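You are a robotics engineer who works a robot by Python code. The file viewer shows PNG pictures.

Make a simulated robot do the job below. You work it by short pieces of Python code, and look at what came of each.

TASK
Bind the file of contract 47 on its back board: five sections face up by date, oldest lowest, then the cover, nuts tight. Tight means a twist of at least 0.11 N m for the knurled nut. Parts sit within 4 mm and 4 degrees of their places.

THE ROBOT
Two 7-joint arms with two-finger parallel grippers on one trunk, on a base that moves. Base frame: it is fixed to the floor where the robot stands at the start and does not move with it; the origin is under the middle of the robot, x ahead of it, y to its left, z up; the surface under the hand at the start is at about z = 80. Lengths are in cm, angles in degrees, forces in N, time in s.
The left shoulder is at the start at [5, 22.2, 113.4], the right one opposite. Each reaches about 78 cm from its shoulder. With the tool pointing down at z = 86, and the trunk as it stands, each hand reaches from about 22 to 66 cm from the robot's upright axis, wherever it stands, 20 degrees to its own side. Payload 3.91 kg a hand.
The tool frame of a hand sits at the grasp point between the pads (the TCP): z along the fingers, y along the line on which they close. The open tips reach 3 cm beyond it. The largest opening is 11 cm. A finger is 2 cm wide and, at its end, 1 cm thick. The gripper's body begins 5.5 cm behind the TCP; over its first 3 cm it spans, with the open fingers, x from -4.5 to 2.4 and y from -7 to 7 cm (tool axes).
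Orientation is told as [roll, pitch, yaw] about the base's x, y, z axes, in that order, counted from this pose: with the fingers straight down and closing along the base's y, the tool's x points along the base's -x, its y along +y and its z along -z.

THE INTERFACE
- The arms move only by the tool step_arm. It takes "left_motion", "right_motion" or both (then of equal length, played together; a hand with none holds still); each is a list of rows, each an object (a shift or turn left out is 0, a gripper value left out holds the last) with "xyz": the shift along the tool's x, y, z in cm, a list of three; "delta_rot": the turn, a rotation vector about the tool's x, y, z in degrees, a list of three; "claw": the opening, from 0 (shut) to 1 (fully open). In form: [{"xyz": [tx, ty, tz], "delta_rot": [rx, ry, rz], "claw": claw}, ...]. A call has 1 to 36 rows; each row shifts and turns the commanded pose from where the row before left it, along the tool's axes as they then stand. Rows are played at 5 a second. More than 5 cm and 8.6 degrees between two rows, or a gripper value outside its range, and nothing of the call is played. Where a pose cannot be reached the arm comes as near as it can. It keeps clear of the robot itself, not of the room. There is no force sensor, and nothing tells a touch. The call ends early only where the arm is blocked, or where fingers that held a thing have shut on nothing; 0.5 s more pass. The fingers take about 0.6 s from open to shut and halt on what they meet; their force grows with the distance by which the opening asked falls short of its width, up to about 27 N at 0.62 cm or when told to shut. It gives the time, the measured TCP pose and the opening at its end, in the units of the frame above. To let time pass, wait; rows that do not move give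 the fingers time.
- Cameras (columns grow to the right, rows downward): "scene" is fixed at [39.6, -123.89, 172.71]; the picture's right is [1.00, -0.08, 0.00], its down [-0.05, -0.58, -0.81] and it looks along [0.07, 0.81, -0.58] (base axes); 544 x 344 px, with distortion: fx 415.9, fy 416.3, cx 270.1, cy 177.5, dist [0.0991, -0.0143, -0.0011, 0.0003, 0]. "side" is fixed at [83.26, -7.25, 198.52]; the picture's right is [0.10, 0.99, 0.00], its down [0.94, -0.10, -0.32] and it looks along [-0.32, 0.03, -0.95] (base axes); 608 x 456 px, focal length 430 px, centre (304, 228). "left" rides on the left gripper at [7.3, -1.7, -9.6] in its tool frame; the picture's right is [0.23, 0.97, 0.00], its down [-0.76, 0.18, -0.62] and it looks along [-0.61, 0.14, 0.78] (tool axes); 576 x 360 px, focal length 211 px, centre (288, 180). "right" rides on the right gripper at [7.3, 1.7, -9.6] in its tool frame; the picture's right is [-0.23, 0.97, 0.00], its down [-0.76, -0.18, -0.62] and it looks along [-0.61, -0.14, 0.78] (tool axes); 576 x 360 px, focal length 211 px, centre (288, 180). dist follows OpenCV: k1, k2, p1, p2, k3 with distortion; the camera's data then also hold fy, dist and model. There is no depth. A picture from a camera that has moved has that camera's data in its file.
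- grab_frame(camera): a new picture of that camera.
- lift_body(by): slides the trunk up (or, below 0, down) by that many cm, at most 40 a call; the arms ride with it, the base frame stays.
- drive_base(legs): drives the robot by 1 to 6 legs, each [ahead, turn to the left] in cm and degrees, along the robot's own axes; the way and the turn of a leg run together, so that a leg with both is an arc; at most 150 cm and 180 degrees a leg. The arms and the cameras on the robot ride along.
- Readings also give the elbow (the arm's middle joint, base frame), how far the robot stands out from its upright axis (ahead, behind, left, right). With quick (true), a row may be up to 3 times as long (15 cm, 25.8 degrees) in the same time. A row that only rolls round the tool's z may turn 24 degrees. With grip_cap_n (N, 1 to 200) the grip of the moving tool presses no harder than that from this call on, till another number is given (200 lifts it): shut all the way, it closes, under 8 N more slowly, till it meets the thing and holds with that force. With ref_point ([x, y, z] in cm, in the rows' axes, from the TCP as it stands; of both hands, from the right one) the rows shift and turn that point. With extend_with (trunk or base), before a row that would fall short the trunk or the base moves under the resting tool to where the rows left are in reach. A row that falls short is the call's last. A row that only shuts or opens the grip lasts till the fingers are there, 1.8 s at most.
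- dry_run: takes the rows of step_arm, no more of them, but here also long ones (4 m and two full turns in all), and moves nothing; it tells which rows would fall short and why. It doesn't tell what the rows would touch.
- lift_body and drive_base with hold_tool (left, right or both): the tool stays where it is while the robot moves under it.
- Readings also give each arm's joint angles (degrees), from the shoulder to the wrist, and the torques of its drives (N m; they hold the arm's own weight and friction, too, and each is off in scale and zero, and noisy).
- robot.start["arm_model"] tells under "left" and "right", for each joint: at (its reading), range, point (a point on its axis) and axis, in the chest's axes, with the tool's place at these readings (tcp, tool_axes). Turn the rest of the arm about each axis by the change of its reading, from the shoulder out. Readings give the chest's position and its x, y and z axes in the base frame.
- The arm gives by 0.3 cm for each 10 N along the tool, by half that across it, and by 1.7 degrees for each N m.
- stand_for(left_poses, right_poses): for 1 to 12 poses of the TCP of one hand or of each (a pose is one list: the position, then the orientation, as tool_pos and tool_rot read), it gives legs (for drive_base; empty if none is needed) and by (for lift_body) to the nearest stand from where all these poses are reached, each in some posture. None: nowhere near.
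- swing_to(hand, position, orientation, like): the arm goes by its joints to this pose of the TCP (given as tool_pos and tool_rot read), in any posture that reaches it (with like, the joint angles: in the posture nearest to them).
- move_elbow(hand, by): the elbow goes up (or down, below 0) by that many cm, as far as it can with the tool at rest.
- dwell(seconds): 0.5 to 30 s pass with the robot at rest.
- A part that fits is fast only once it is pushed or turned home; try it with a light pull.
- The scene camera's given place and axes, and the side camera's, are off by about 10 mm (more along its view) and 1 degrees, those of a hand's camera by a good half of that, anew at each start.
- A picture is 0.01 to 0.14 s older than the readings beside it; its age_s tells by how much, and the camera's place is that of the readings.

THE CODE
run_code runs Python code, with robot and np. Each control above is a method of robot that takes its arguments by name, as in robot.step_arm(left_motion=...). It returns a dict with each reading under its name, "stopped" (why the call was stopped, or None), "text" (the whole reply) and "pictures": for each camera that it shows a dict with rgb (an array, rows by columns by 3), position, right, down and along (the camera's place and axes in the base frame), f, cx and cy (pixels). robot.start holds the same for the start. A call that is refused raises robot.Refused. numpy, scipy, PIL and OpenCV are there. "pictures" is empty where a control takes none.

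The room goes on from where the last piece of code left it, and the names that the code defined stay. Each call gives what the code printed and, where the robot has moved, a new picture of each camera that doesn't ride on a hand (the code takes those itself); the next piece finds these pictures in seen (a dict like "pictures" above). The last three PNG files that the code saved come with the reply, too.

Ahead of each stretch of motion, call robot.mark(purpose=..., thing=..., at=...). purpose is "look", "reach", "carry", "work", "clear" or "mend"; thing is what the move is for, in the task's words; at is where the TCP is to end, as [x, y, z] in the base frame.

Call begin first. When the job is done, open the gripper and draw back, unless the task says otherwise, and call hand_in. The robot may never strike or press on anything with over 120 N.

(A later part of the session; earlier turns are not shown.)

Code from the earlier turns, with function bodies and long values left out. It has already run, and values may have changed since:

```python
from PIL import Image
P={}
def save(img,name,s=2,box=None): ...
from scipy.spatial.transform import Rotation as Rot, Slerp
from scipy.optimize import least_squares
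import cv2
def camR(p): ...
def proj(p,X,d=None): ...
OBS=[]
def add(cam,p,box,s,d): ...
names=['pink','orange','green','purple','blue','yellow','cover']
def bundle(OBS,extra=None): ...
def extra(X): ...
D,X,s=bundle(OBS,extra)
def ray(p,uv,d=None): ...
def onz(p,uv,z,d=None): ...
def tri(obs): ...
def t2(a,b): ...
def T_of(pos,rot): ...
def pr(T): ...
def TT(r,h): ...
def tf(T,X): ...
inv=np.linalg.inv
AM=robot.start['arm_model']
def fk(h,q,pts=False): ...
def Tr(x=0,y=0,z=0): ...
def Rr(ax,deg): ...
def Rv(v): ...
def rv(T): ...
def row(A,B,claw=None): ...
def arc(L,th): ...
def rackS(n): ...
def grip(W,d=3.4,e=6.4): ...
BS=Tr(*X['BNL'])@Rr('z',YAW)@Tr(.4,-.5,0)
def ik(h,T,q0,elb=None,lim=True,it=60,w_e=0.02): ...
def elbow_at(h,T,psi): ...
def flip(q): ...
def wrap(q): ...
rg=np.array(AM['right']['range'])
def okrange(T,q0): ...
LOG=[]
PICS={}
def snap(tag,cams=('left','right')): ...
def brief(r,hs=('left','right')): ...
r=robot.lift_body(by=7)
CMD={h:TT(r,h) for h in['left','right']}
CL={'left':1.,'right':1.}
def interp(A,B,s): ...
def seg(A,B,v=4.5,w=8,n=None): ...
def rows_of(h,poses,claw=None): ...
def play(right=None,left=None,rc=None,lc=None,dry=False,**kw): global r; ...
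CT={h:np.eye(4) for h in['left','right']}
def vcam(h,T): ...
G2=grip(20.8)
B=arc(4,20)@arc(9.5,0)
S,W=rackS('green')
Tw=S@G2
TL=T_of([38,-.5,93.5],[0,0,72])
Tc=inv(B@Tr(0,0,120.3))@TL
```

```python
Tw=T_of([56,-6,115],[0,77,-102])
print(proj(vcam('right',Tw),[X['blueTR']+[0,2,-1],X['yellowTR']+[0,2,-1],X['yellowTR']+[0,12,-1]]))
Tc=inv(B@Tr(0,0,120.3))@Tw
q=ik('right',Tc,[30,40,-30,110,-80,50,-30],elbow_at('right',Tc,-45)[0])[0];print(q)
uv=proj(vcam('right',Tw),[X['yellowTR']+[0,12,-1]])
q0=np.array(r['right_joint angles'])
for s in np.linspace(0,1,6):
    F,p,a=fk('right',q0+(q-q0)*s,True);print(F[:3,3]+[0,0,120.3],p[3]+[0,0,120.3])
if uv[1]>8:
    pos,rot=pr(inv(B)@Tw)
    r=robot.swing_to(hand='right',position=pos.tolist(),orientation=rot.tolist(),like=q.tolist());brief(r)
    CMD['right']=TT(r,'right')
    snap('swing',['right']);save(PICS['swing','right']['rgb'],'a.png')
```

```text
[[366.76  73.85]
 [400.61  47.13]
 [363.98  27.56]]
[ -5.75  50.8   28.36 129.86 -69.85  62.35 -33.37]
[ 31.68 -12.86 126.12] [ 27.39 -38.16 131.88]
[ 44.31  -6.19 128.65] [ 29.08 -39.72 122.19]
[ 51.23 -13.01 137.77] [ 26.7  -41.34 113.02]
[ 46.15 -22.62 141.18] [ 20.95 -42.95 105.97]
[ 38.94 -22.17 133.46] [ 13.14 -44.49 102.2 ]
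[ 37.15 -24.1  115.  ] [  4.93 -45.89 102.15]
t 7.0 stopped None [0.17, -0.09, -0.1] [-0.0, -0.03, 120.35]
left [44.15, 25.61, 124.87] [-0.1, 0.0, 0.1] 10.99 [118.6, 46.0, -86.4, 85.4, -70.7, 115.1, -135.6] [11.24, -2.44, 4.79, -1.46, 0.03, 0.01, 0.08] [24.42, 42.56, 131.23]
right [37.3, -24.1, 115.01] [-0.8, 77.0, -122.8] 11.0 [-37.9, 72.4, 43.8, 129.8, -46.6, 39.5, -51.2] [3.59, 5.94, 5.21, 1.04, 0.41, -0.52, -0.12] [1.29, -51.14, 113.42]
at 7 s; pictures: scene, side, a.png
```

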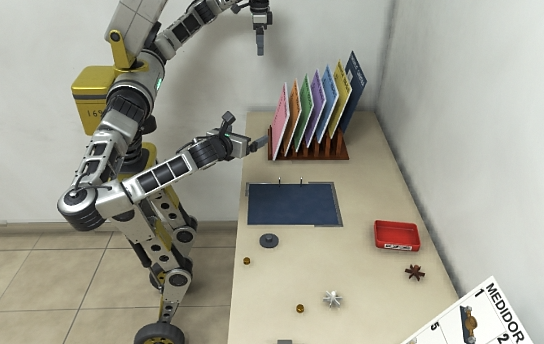

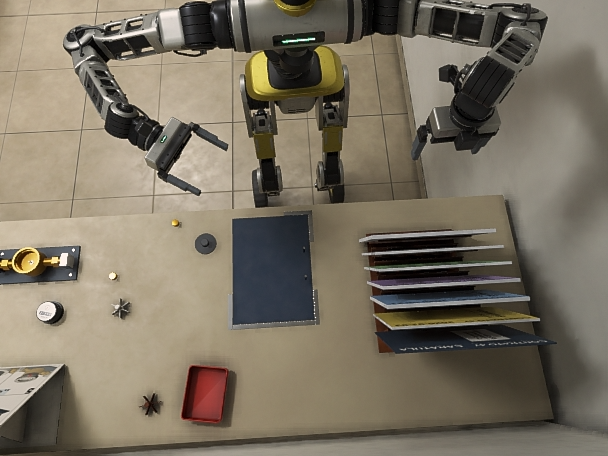

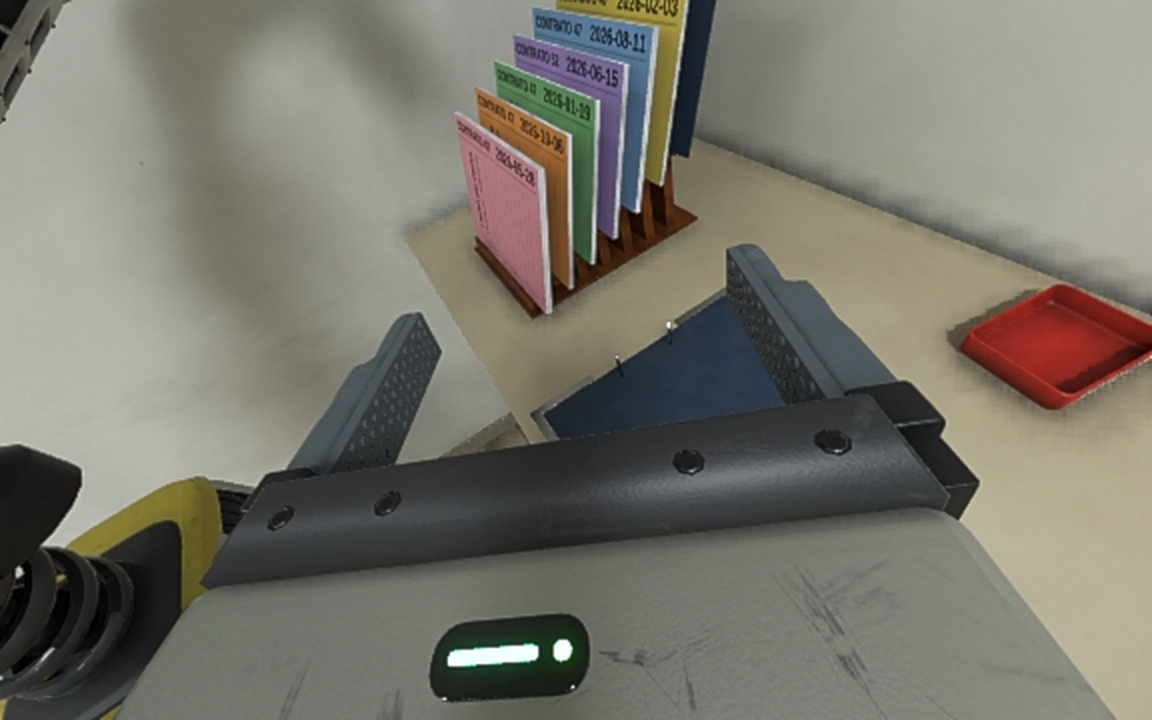

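```python
from scipy.ndimage import gaussian_filter1d
def path(keys,v=4.6,w=8.0,sm=.7,n=None):
    pts=[keys[0]]
    for A,Bk in zip(keys[:-1],keys[1:]): pts+=seg(A,Bk,v/10,w/10)
    Pp=np.array([T[:3,3] for T in pts]);Q=Rot.from_matrix([T[:3,:3] for T in pts]).as_quat()
    for i in range(1,len(Q)):
        if Q[i]@Q[i-1]<0:Q[i]*=-1
    Z=np.c_[Pp,Q];m=min(len(Z)-1,int(40*sm)+1)
    Z=np.r_[2*Z[0]-Z[m:0:-1],Z,2*Z[-1]-Z[-2:-m-2:-1]];Z=gaussian_filter1d(Z,10*sm,axis=0,mode='nearest')[m:-m]
    R=Rot.from_quat(Z[:,3:]);ds=np.maximum(np.linalg.norm(np.diff(Z[:,:3],axis=0),axis=1)/v,np.degrees((R[:-1].inv()*R[1:]).magnitude())/w)+1e-9
    s=np.r_[0,np.cumsum(ds)];n=n or int(np.ceil(s[-1]+1.2))
    wt=np.ones(n);wt[0]=.55;wt[-1]=.4
    if n>3:wt[-2]=.85
    t=np.cumsum(wt)/wt.sum()*s[-1];t=np.minimum(t,s[-1]);out=[];Rs=Slerp(s,R)(t)
    for k in range(n):
        T=np.eye(4);T[:3,:3]=Rs[k].as_matrix();T[:3,3]=[np.interp(t[k],s,Z[:,j]) for j in range(3)];out.append(T)
    out[-1]=keys[-1];return out
def boxpts(lo,hi,st=1.):
    g=[np.linspace(a,b,max(2,int((b-a)/st)+1)) for a,b in zip(lo,hi)];return np.array(np.meshgrid(*g)).reshape(3,-1).T
def handboxes(h,op=2.):
    sg=1 if h=='right' else -1
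    return [([-1,op/2,.4],[1,op/2+1,3]),([-1,-op/2-1,.4],[1,-op/2,3]),([-1,op/2,-5.5],[1,op/2+1.5,.4]),([-1,-op/2-1.5,-5.5],[1,-op/2,.4]),([-2.4,-5.8,-11],[2.4,5.8,-5.5]),([-4.5,-1.7,-10],[0,1.7,-5.5]),([-4,-4,-23],[4,4,-11]),([5.8,sg*1.9-1.8,-12.5],[10,sg*1.9+1.8,-8.5])]
def sd_box(Pw,T,lo,hi):
    q=tf(inv(T),Pw);d=np.maximum(np.array(lo)-q,q-np.array(hi));return (np.linalg.norm(np.maximum(d,0),axis=1)+np.minimum(d.max(1),0)).min()
def obstacles(inrack,TLh):
    O={}
    for n in inrack:
        S,W=rackS(n);O[n]=[(S,[0,-W,-.35],[30,0,.35])]
    O['table']=[(BS,[-3.6,-100,-4],[60,58,-.3])]
    O['posts']=[(Tr(*X[k]),[-.3,-.3,-4.4],[.3,.3,0]) for k in('p1t','p2t')]
    O['left']=[(TLh,)+b for b in handboxes('left',0)]
    return O
def clear(poses,O,G=None,W=21,op=.6):
    Pl=np.concatenate([boxpts(*b) for b in handboxes('right',op)])
    if G is not None: Pl=np.r_[Pl,tf(inv(G),boxpts([0,-W,-.3],[30,0,.3]))]
    den=[poses[0]]
    for A,Bk in zip(poses[:-1],poses[1:]):den+=seg(A,Bk,n=3)
    out={}
    for k,bs in O.items():
        d=[min(sd_box(tf(T,Pl),*b) for b in bs) for T in den];out[k]=(round(float(min(d)),1),round(np.argmin(d)/3))
    return out
TL=T_of([38.3,1.5,93.8],[0,0,70])
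order=['green','yellow','pink','blue','orange','cover']
def carry_keys(n,S,G,H):
    i=names.index(n);up=[6,5,4,3,3,3,3][i]
    K1=S@Tr(-.3,-2.4,.4)@G;K1b=S@Tr(-9,-up+.5,.5+(3 if n=='cover' else 0))@G;K2=S@Tr(-33,-up,.5+(6 if n=='cover' else 0))@G
    return [S@G,K1,K1b,K2,H]
for j,n in enumerate(order):
    S,W=rackS(n);G=grip(W);H=BS@Tr(0,0,7)@G
    ks=carry_keys(n,S,G,H);ps=path(ks[1:])
    print(n,len(ps),clear(ps,obstacles(order[j+1:]+['purple'],TL),G,W))
    way=[S@G@Tr(0,0,-8)]+ks+[BS@Rr('x',-3)@Tr(0,0,1.2)@G,BS@Rr('x',-3)@Tr(0,0,1.2)@G@Tr(0,0,-5)]
    print('   ',play(right=[inv(B)@w for w in way],dry=True))
print(play(left=path([CMD['left'],inv(B)@TL]),dry=True))
```

```text
green 22 {'yellow': (5.0, 15), 'pink': (5.5, 0), 'blue': (2.1, 14), 'orange': (1.6, 0), 'cover': (7.9, 16), 'purple': (0.0, 12), 'table': (1.6, 21), 'posts': (2.3, 21), 'left': (3.8, 21)}
    every row is in reach
yellow 22 {'pink': (12.8, 16), 'blue': (1.0, 10), 'orange': (10.4, 13), 'cover': (2.3, 0), 'purple': (4.3, 11), 'table': (1.6, 21), 'posts': (2.3, 21), 'left': (3.8, 20)}
    every row is in reach
pink 22 {'blue': (4.3, 15), 'orange': (-0.3, 11), 'cover': (10.0, 17), 'purple': (2.1, 14), 'table': (1.6, 21), 'posts': (2.3, 3), 'left': (1.8, 0)}
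    every row is in reach
blue 22 {'orange': (8.7, 11), 'cover': (5.5, 15), 'purple': (1.6, 0), 'table': (1.6, 21), 'posts': (2.3, 21), 'left': (3.8, 21)}
    every row is in reach
orange 22 {'cover': (9.0, 16), 'purple': (1.1, 13), 'table': (1.6, 21), 'posts': (2.3, 21), 'left': (3.8, 21)}
    every row is in reach
cover 22 {'purple': (2.8, 10), 'table': (1.6, 21), 'posts': (2.3, 21), 'left': (3.7, 20)}
    every row is in reach
every row is in reach
at 7 s; pictures: scene, side
```

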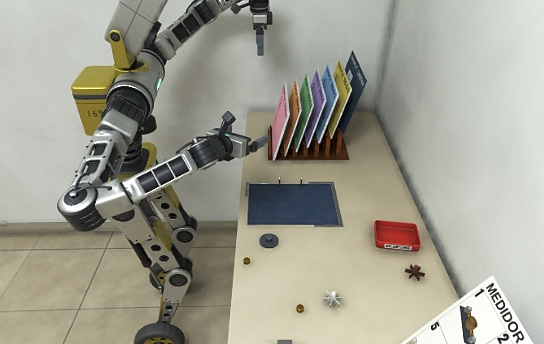

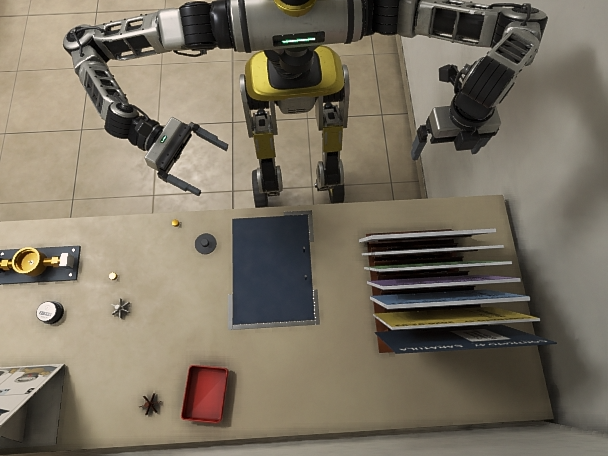

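```python
TL=T_of([37.7,1.2,93.8],[0,0,70])
robot.mark(purpose='look',thing='posts of the back board',at=pr(inv(B)@TL)[0].tolist())
play(left=path([CMD['left'],inv(B)@TL]),lc=.15)
print(r['stands out'])
for n in['pink','green','cover']:
    S,W=rackS(n);G=grip(W);H=BS@Tr(0,0,7)@G
    way=[S@G@Tr(0,0,-8)]+carry_keys(n,S,G,H)+[BS@Rr('x',-3)@Tr(0,0,1.2)@G,BS@Rr('x',-3)@Tr(0,0,1.2)@G@Tr(0,0,-5)]
    print(n,play(right=[inv(B)@w for w in way],dry=True))
print(tf(B,r['left_elbow']),tf(B,r['right_elbow']))
snap('predrive',['left']);save(PICS['predrive','left']['rgb'],'a.png')
```

```text
t 10.2 stopped None [0.17, -0.09, -0.1] [0.01, -0.02, 120.35]
left [22.64, -11.14, 93.91] [0.1, 0.1, 50.1] 1.69 [101.8, -15.2, -111.5, 105.6, -84.7, 63.6, -12.7] [8.74, 2.23, 5.39, -0.71, -0.13, -0.11, 0.07] [32.58, 12.5, 125.43]
  err [ 0.22 -0.06  0.11] [-0.01  0.14  0.1 ]
[44.4, 29.3, 29.3, 57.7]
pink every row is in reach
green every row is in reach
cover every row is in reach
[ 39.19  26.83 125.43] [ 31.55 -43.67 113.42]
at 10 s; pictures: scene, side, a.png
```

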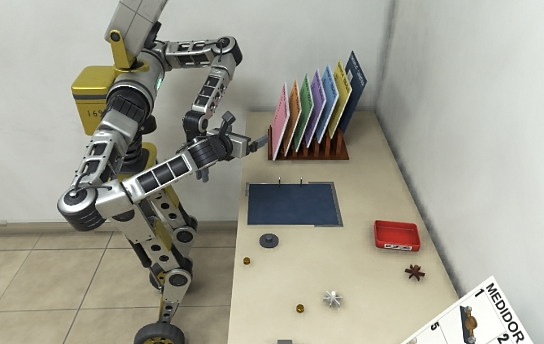

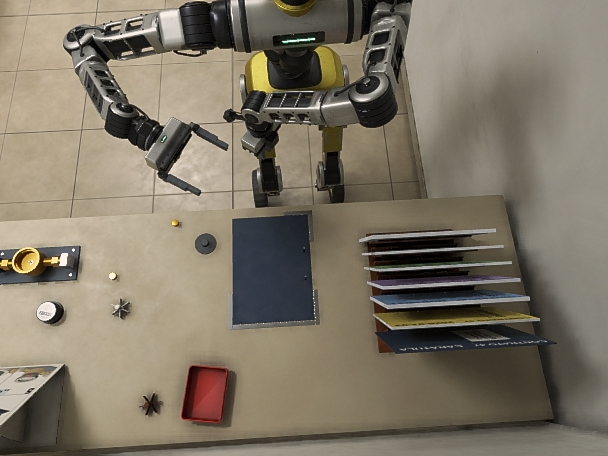

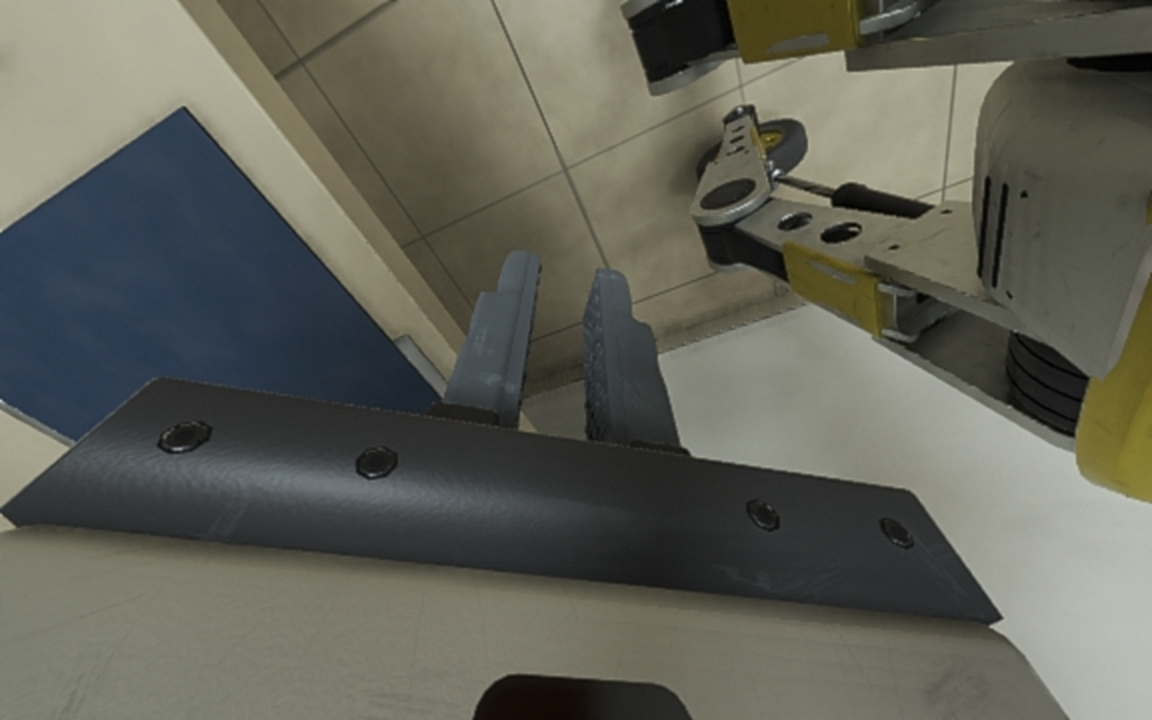

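```python
robot.mark(purpose='reach',thing='oldest section of contract 47 (green, 2026-01-19)',at=[56,-6,115])
r=robot.drive_base(legs=[[4,20],[9.5,0]]);brief(r)
CMD={h:TT(r,h) for h in['left','right']}
snap('drv');save(PICS['drv','left']['rgb'],'a.png',3);save(PICS['drv','right']['rgb'],'b.png',3)
```

```text
t 12.8 stopped None [12.84, 3.99, 20.0] [12.77, 3.91, 120.36]
left [37.98, 1.11, 93.85] [0.1, 0.0, 70.1] 1.69 [101.8, -15.1, -111.5, 105.5, -84.8, 63.5, -12.8] [9.48, 1.45, 5.32, -1.3, 0.04, 0.07, -0.01] [39.33, 26.84, 125.29]
right [55.92, -6.03, 115.08] [-0.8, 77.0, -102.8] 11.0 [-37.9, 72.3, 43.8, 129.9, -46.7, 39.6, -51.2] [2.37, 6.05, 5.16, 0.98, 0.42, -0.56, 0.0] [31.71, -43.81, 113.19]
at 13 s; pictures: scene, side, a.png, b.png
```

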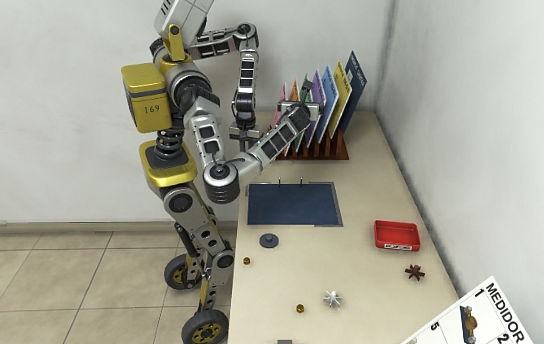

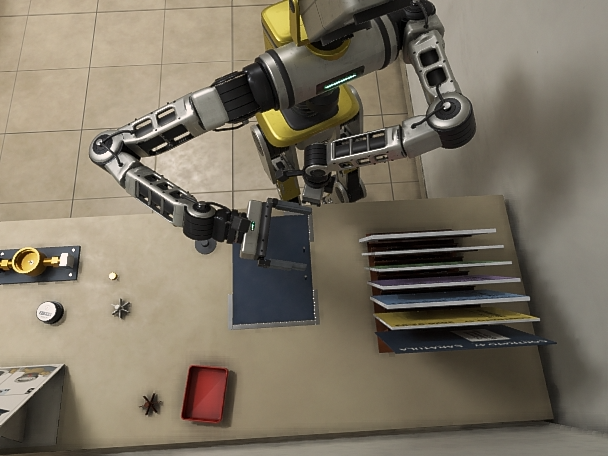

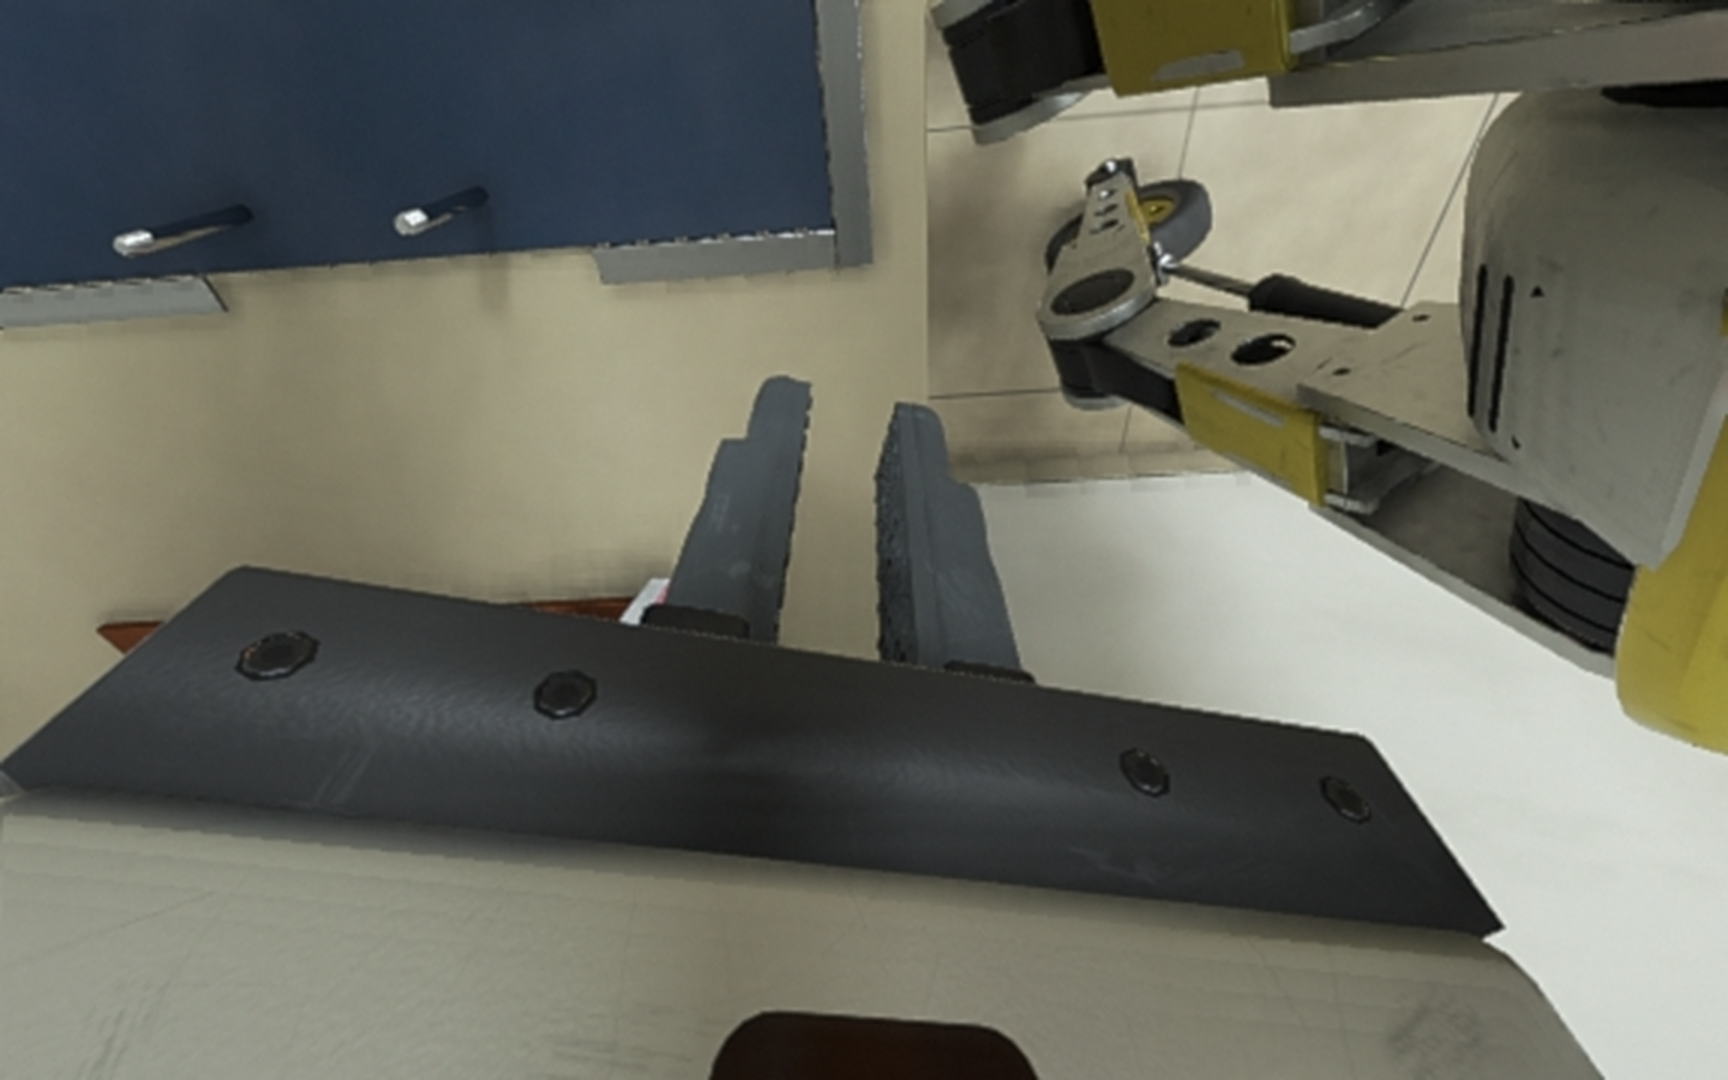

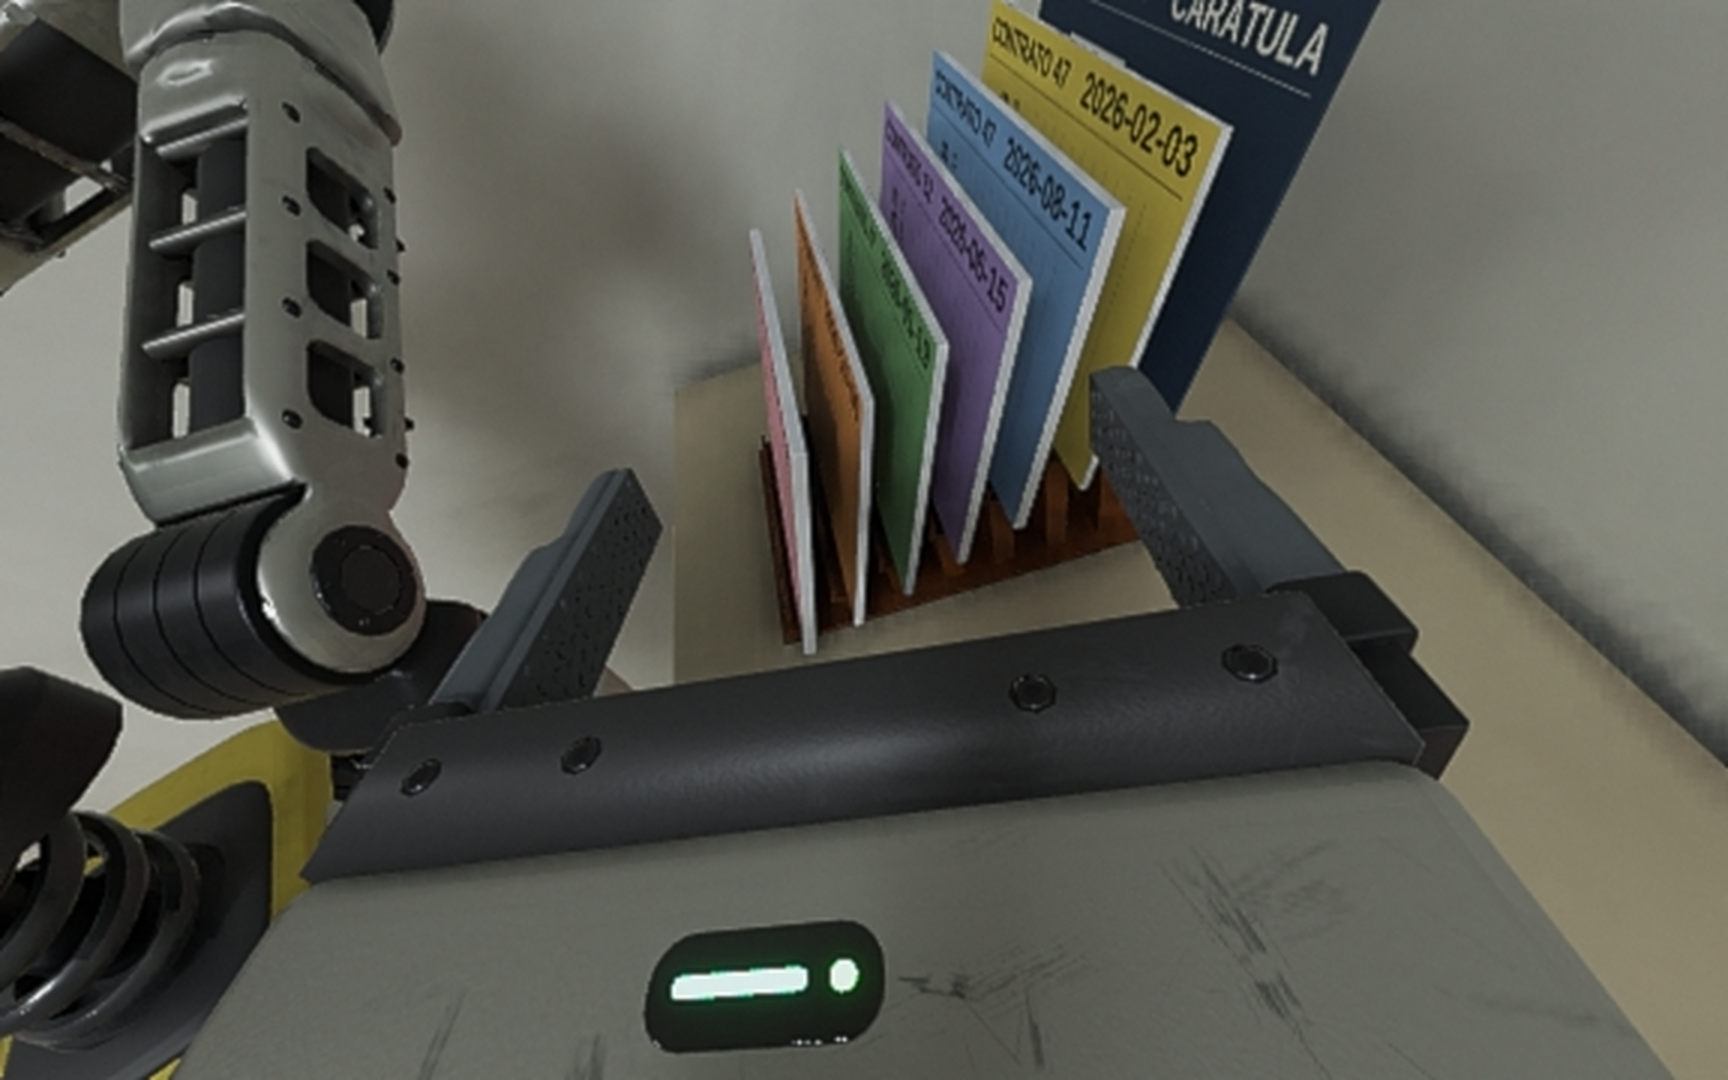

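```python
save(PICS['swing','right']['rgb'],'a.png',6,(190,0,380,225));save(PICS['drv','right']['rgb'],'b.png',6,(215,0,425,225));save(PICS['drv','left']['rgb'],'c.png',12,(25,50,175,110))
```

```text
at 13 s; pictures: a.png, b.png, c.png
```

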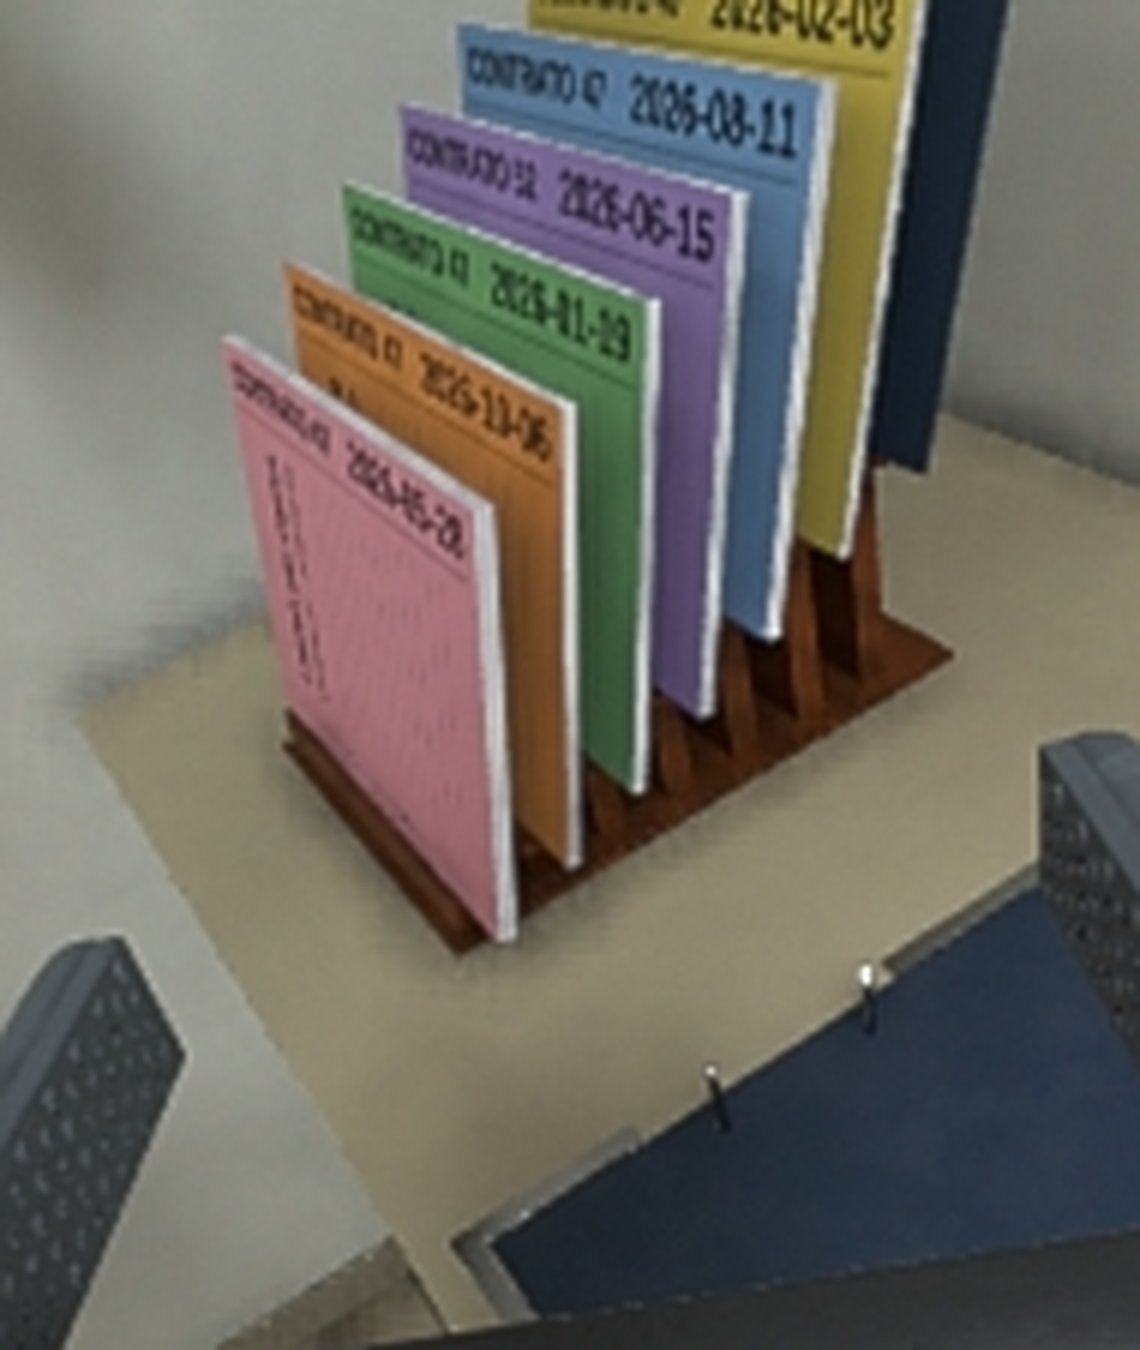

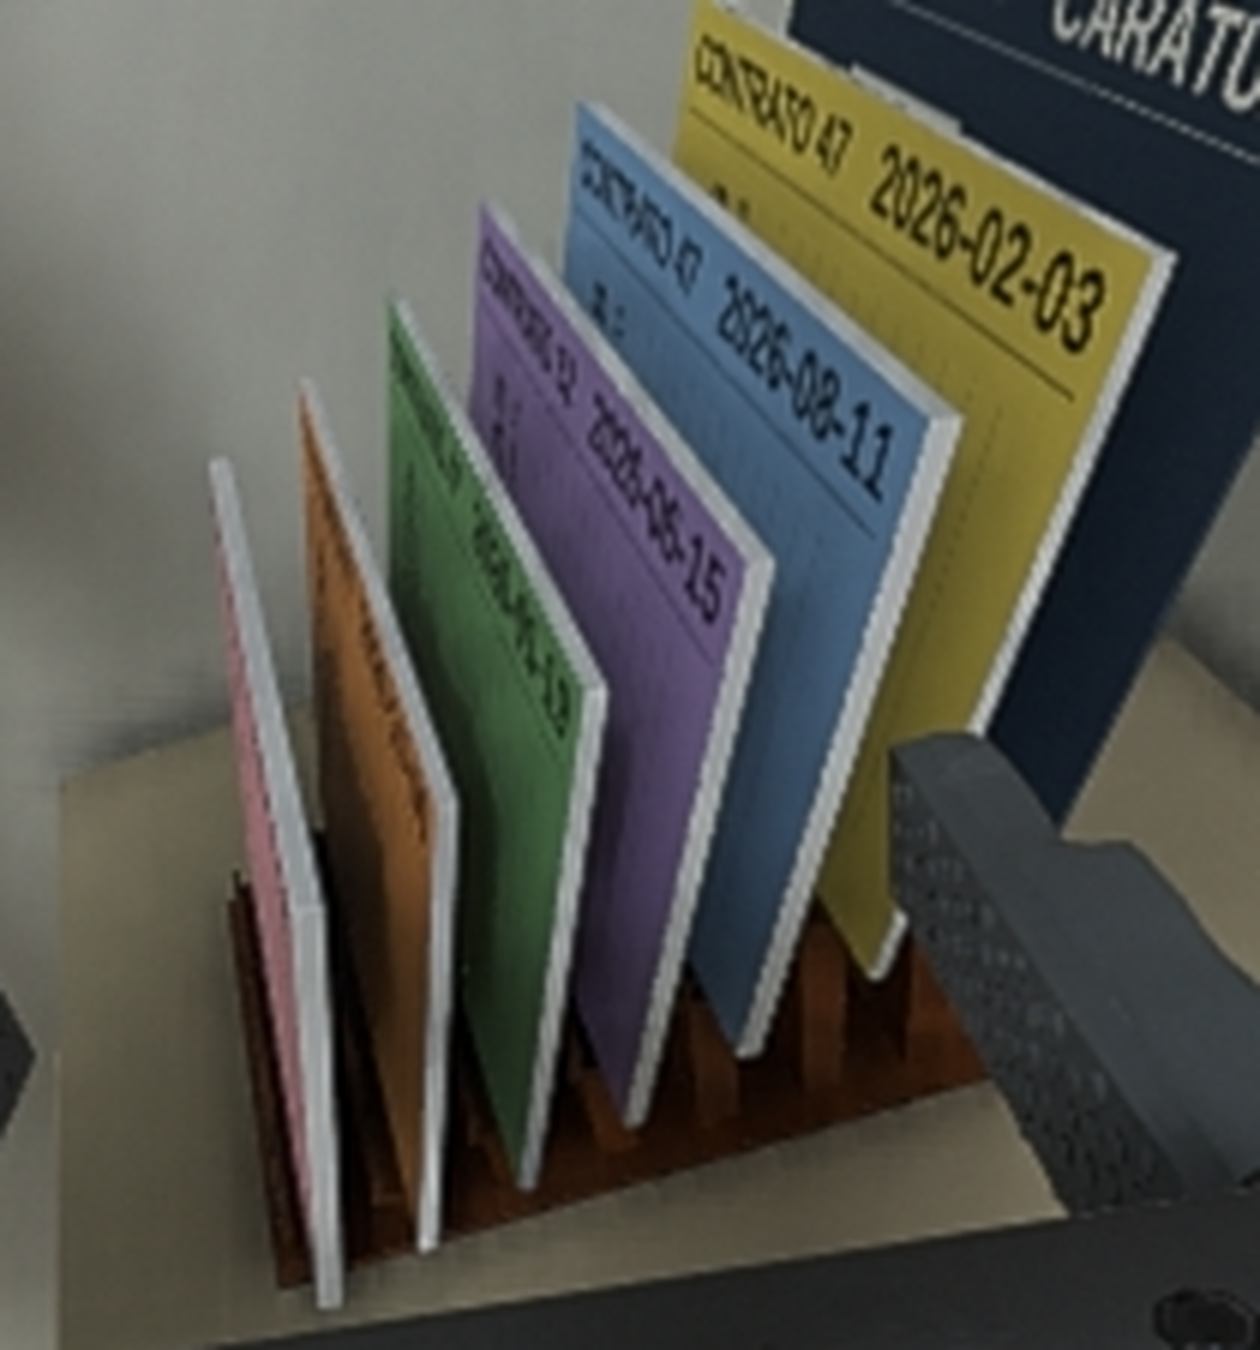

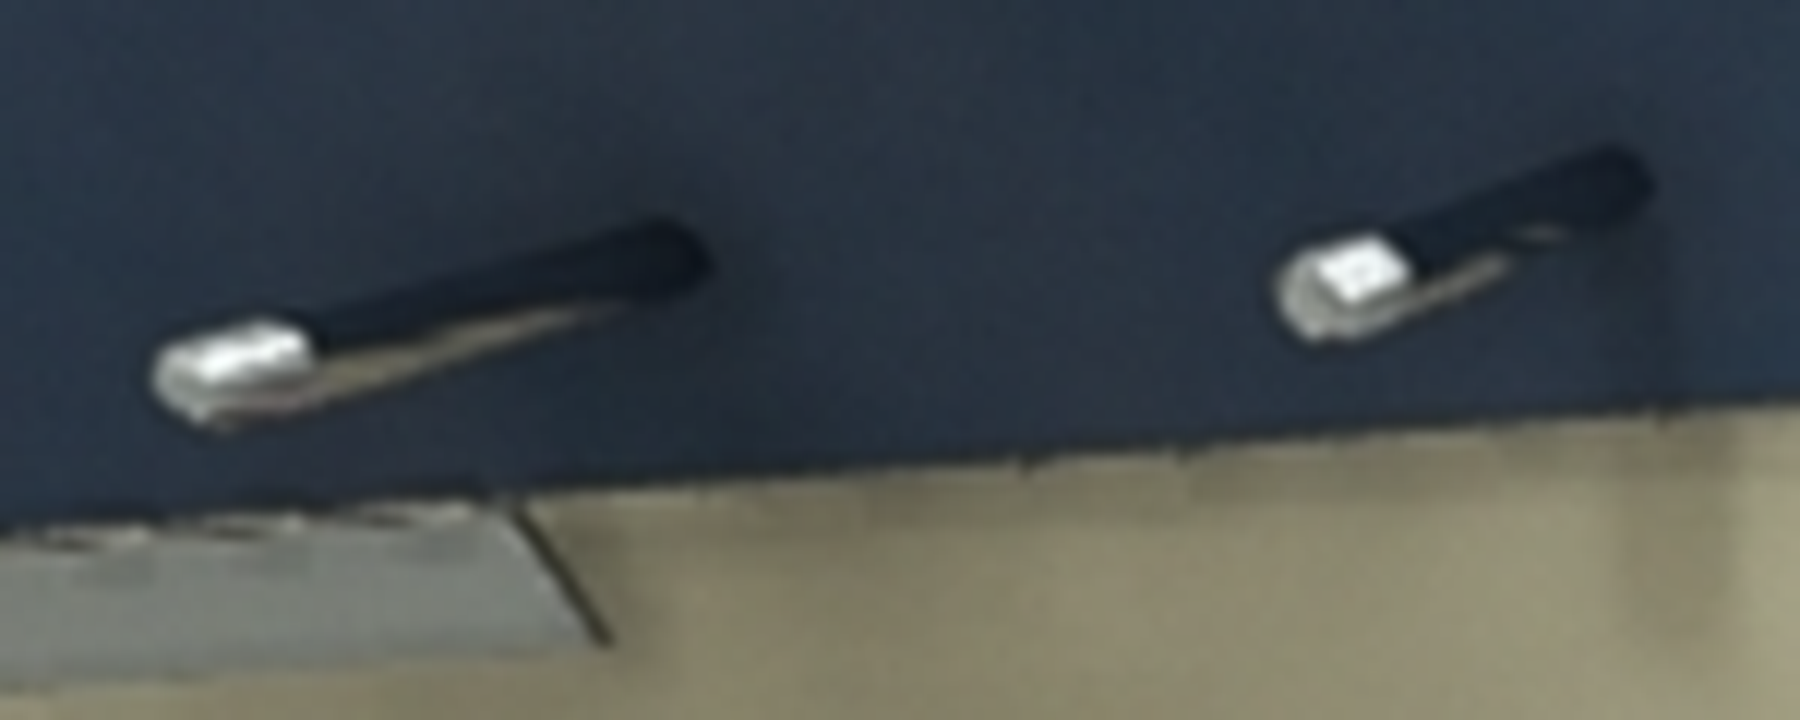

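```python
add('right',PICS['swing','right'],(190,0),6,dict(pinkTL=(229,337),pinkTR=(485,507),pinkBR=(508,939),orangeTL=(288,261),orangeTR=(569,403),orangeBR=(575,866),greenTL=(348,183),greenTR=(653,301),greenBR=(641,793),purpleTL=(405,105),purpleTR=(738,194),purpleBR=(707,715),blueTL=(465,24),blueTR=(828,83),blueBR=(772,639),yellowBR=(844,556),coverBR=(924,473),TNL=(75,718),p1t=(712,1074),p1b=(726,1128),p2t=(867,974),p2b=(871,1031),BNL=(493,1241),RNR=(457,952),RFR=(953,655)))
add('right',PICS['drv','right'],(215,0),6,dict(pinkTL=(217,460),pinkTR=(307,906),pinkBR=(330,1306),orangeTL=(305,380),orangeTR=(447,803),orangeBR=(428,1249),greenTL=(395,298),greenTR=(595,688),greenBR=(527,1188),purpleTL=(489,202),purpleTR=(760,560),purpleBR=(633,1124),blueTL=(588,103),blueTR=(947,418),blueBR=(747,1056),yellowTR=(1165,255),yellowBR=(879,979),TNL=(60,786),RNR=(279,1287)))
add('left',PICS['drv','left'],(25,50),12,dict(p1t=(1335,288),p2t=(232,372),p1b=(1607,186),p2b=(655,259)))
add('left',PICS['drv','left'],(0,0),3,dict(BNL=(832,229)))
add('left',PICS['predrive','left'],(0,0),2,dict(BNR=(183,107)))
add('left',PICS['lift','left'],(0,0),2,dict(TNL=(862,122),pinkTL=(716,321),orangeTL=(702,374),greenTL=(686,419),greenTR=(369,353),BFR=(150,209),RNR=(477,102),RNL=(683,170)))
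add('right',PICS['lift','right'],(0,0),2,dict(BNR=(511,183),BNL=(685,152),BFL=(688,348),BFR=(557,365),pinkTR=(872,333),pinkBR=(801,208)))
FING={'right':[((1093,100),(1,5.5,3)),((1094,198),(-1,5.5,3)),((483,226),(1,-5.5,3)),((523,302),(-1,-5.5,3))]}
def bundle(OBS,extra,X0,D0):
    keys=sorted({o[2] for o in OBS}); cams=['scene','side','left','right']
    pics=[]
    for c,p,k,uv in OBS:
        for e in pics:
            if e[1] is p: e[2].append(keys.index(k));e[3].append(uv);break
        else: pics.append([c,p,[keys.index(k)],[uv]])
    nk=len(keys)
    def res(v,det=False):
        Dd={c:v[6*i:6*i+6] for i,c in enumerate(cams)};XX=v[24:24+3*nk].reshape(-1,3);N=v[24+3*nk:].reshape(-1,6)
        r=[((proj(p,XX[ki],Dd[c]+(N[j] if c in('left','right') else 0))-np.array(uv))/0.35).ravel() for j,(c,p,ki,uv) in enumerate(pics)]
        if det: return [(e[0],round(float(np.std(x)*.35),2)) for e,x in zip(pics,r)],N
        for c in cams: r.append(Dd[c]/(np.array([.6,.6,1,.6,.6,.6])*(1 if c in('scene','side') else .55)))
        r.append(N.ravel()/.08);r.append(extra(dict(zip(keys,XX))))
        return np.concatenate(r)
    v0=np.r_[np.concatenate([D0[c] for c in cams]),np.concatenate([X0.get(k,[50,0,85]) for k in keys]),np.zeros(6*len(pics))]
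    s=least_squares(res,v0,loss='soft_l1');v=s.x;print(res(v,True))
    sd_=np.sqrt(np.diag(inv(s.jac.T@s.jac)));print('sd',sd_[12:24])
    return {c:v[6*i:6*i+6] for i,c in enumerate(cams)},{k:v[24+3*i:27+3*i] for i,k in enumerate(keys)}
D,X=bundle(OBS,extra,X,D);print(D)
def report():
    for k in X: print(k,X[k],end='; ')
    print()
    for n in names:
        a=X[n+'TR']-X[n+'BR'];b=X[n+'TL']-X[n+'TR'];print(n,np.array([np.linalg.norm(a),np.linalg.norm(b),np.degrees(np.arctan2(a[0],a[2])),np.degrees(np.arctan2(-b[0],b[1]))]))
report()
for uv,x in FING['right']: print(np.array([90,100])+np.array(uv)/4,proj(vcam('right',np.eye(4)),x,D['right']))
for k,p in PICS.items():
    T=TT(p['r'],k[1]);C=np.eye(4);C[:3,:3]=camR(p);print(k,tf(inv(T),p['position']),rv(inv(T@CT[k[1]])@C))
```

```text
([('side', 0.18), ('scene', 0.27), ('right', 0.31), ('left', 0.52), ('right', 0.19), ('right', 0.17), ('left', 0.35), ('left', 0.08), ('left', 0.31), ('right', 0.42)], array([[ 0.  , -0.  , -0.  , -0.  ,  0.  , -0.  ],
       [-0.  , -0.  , -0.  ,  0.  ,  0.  ,  0.  ],
       [ 0.05,  0.  ,  0.01, -0.02,  0.06, -0.01],
       [ 0.02,  0.01,  0.03, -0.03, -0.07,  0.03],
       [ 0.04, -0.01, -0.01,  0.03,  0.  ,  0.07],
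       [-0.03,  0.03,  0.01,  0.01, -0.02, -0.03],
       [ 0.02, -0.03,  0.01,  0.01,  0.03,  0.01],
       [-0.05,  0.05, -0.01, -0.01, -0.02, -0.02],
       [ 0.01, -0.02, -0.02,  0.04,  0.04,  0.  ],
       [-0.05, -0.01, -0.02,  0.  , -0.06, -0.03]]))
sd [0.14 0.14 0.19 0.18 0.15 0.15 0.14 0.11 0.21 0.11 0.1  0.15]
{'scene': array([-0.63, -0.47, -2.86, -0.5 , -1.07, -0.5 ]), 'side': array([-0.14, -0.09,  0.5 ,  0.18,  0.28,  0.5 ]), 'left': array([ 0.25,  0.36,  0.58,  0.02, -0.12,  0.32]), 'right': array([ 0.43,  0.41, -1.  ,  0.42, -0.36, -0.25])}
BFL [68.77 -2.68 80.15]; BFR [ 67.59 -24.65  80.12]; BNL [38.51 -0.89 80.18]; BNR [ 37.25 -22.9   80.14]; RFR [79.21 13.26 80.34]; RNL [47.68 39.73 80.58]; RNR [46.32 15.09 80.33]; TFL [100.04  54.25  79.82]; TNL [38.51 57.79 79.81]; blueBR [66.06 11.69 89.25]; blueTL [ 73.05  40.83 109.58]; blueTR [ 71.5   11.34 109.57]; coverBR [75.   10.65 93.52]; coverTL [ 82.41  40.54 114.94]; coverTR [ 80.81  10.19 114.97]; greenBR [57.39 12.08 85.42]; greenTL [ 64.38  41.36 105.52]; greenTR [ 62.83  11.84 105.57]; knob [ 43.94 -31.1   81.7 ]; n1 [ 36.75 -39.37  80.92]; n2 [ 50.64 -56.9   80.91]; orangeBR [53.02 12.43 83.35]; orangeTL [ 60.02  41.59 103.6 ]; orangeTR [ 58.45  11.98 103.66]; p1b [49.57 -3.28 80.19]; p1t [49.53 -3.36 84.27]; p2b [57.55 -3.76 80.22]; p2t [57.53 -3.8  84.12]; pinkBR [48.43 12.58 81.61]; pinkTL [ 55.42  41.61 101.69]; pinkTR [ 53.96  12.2  101.7 ]; purpleBR [61.74 11.87 87.4 ]; purpleTL [ 68.71  41.04 107.57]; purpleTR [ 67.16  11.65 107.57]; yellowBR [70.64 11.36 91.31]; yellowTL [ 77.57  40.58 111.54]; yellowTR [ 76.02  11.1  111.54]; 
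pink [20.84 29.44 15.39 -2.85]
orange [21.03 29.65 14.98 -3.03]
green [20.88 29.56 15.1  -3.01]
purple [20.88 29.44 15.04 -3.02]
blue [21.04 29.52 15.   -3.  ]
yellow [20.94 29.51 14.88 -3.  ]
cover [22.23 30.4  15.15 -3.01]
[363.25 125.  ] [360.11 121.03]
[363.5 149.5] [360.75 146.83]
[210.75 156.5 ] [209.08 152.64]
[220.75 175.5 ] [220.29 173.76]
Traceback (most recent call last):
  File "code18", line 38, in <module>
    T=TT(p['r'],k[1]);C=np.eye(4);C[:3,:3]=camR(p);print(k,tf(inv(T),p['position']),rv(inv(T@CT[k[1]])@C))
  File "code7", line 13, in TT
    def TT(r,h): return T_of(r[h+'_tool_pos'],r[h+'_tool_rot'])
                             ~^^^^^^^^^^^^^^^
KeyError: 'left_tool_pos'
at 13 s; pictures: none, as the robot has not moved
```

```python
YAW=-3.0
def rackS(n):
    R=Rr('z',YAW)@Rr('y',-75)@Rr('z',90)
    W=22.2 if n=='cover' else 21.0
    return Tr(*X[n+'TR'])@R@Tr(0,W,0),W
S,W=rackS('green');G=grip(W)
pre=S@Tr(0,0,.05)@G@Tr(0,0,-6)
ps=path([CMD['right'],pre@Tr(0,0,-3),pre])
print(len(ps),clear(ps,obstacles(names,CMD['left']),op=2.2),play(right=ps,dry=True))
robot.mark(purpose='reach',thing='section of 2026-01-19 (green)',at=(S@G)[:3,3].tolist())
play(right=ps,rc=np.maximum(np.linspace(1,-.1,len(ps)+1)[1:],.2))
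snap('g0',['right']);save(PICS['g0','right']['rgb'],'a.png',3)
def overlay(p,d,lines,name,s=3,box=None):
    box=box or (0,0,p['rgb'].shape[1],p['rgb'].shape[0])
    im=np.array(Image.fromarray(p['rgb']).crop(box).resize(((box[2]-box[0])*s,(box[3]-box[1])*s),Image.LANCZOS))
    for L in lines:
        L=np.atleast_2d(L);L=L[(L-p['position'])@p['along']>1]
        if len(L)==0: continue
        for u in np.atleast_2d(proj(p,L,d)): cv2.circle(im,tuple(int(round(x*16)) for x in np.clip((u-box[:2])*s-.5,-1e4,1e4)),18,(255,0,0),-1,cv2.LINE_AA,4)
    Image.fromarray(im).save(name)
def rect(S,W,L=29.7,z=0):
    c=np.array([[0,0,z],[L,0,z],[L,-W,z],[0,-W,z],[0,0,z]]);return tf(S,np.concatenate([np.linspace(a,b,40) for a,b in zip(c[:-1],c[1:])]))
overlay(PICS['g0','right'],D['right'],[rect(*rackS(n)) for n in names]+[tf(TT(r,'right'),np.linspace([1,0,-3],[1,0,3],7))],'a.png',5,(140,0,460,240))
```

```text
6 {'pink': (5.6, 5), 'orange': (2.4, 5), 'green': (2.2, 5), 'purple': (2.5, 5), 'blue': (5.4, 5), 'yellow': (9.1, 5), 'cover': (12.7, 5), 'table': (17.8, 5), 'posts': (14.5, 5), 'left': (10.4, 2)} every row is in reach
t 14.9 stopped None [12.87, 4.0, 20.0] [12.82, 3.92, 120.4]
right [61.29, 6.61, 100.81] [-46.3, 69.2, -137.3] 2.22 [-67.0, 133.8, 24.9, 103.2, 56.9, 41.6, -137.9] [10.21, 1.63, 4.63, -0.41, 0.21, 0.8, -0.06] [51.33, -27.81, 126.98]
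  err [ 0.04 -0.01 -0.1 ] [ 0.28 -0.14 -0.01]
at 15 s; pictures: scene, side, a.png
```

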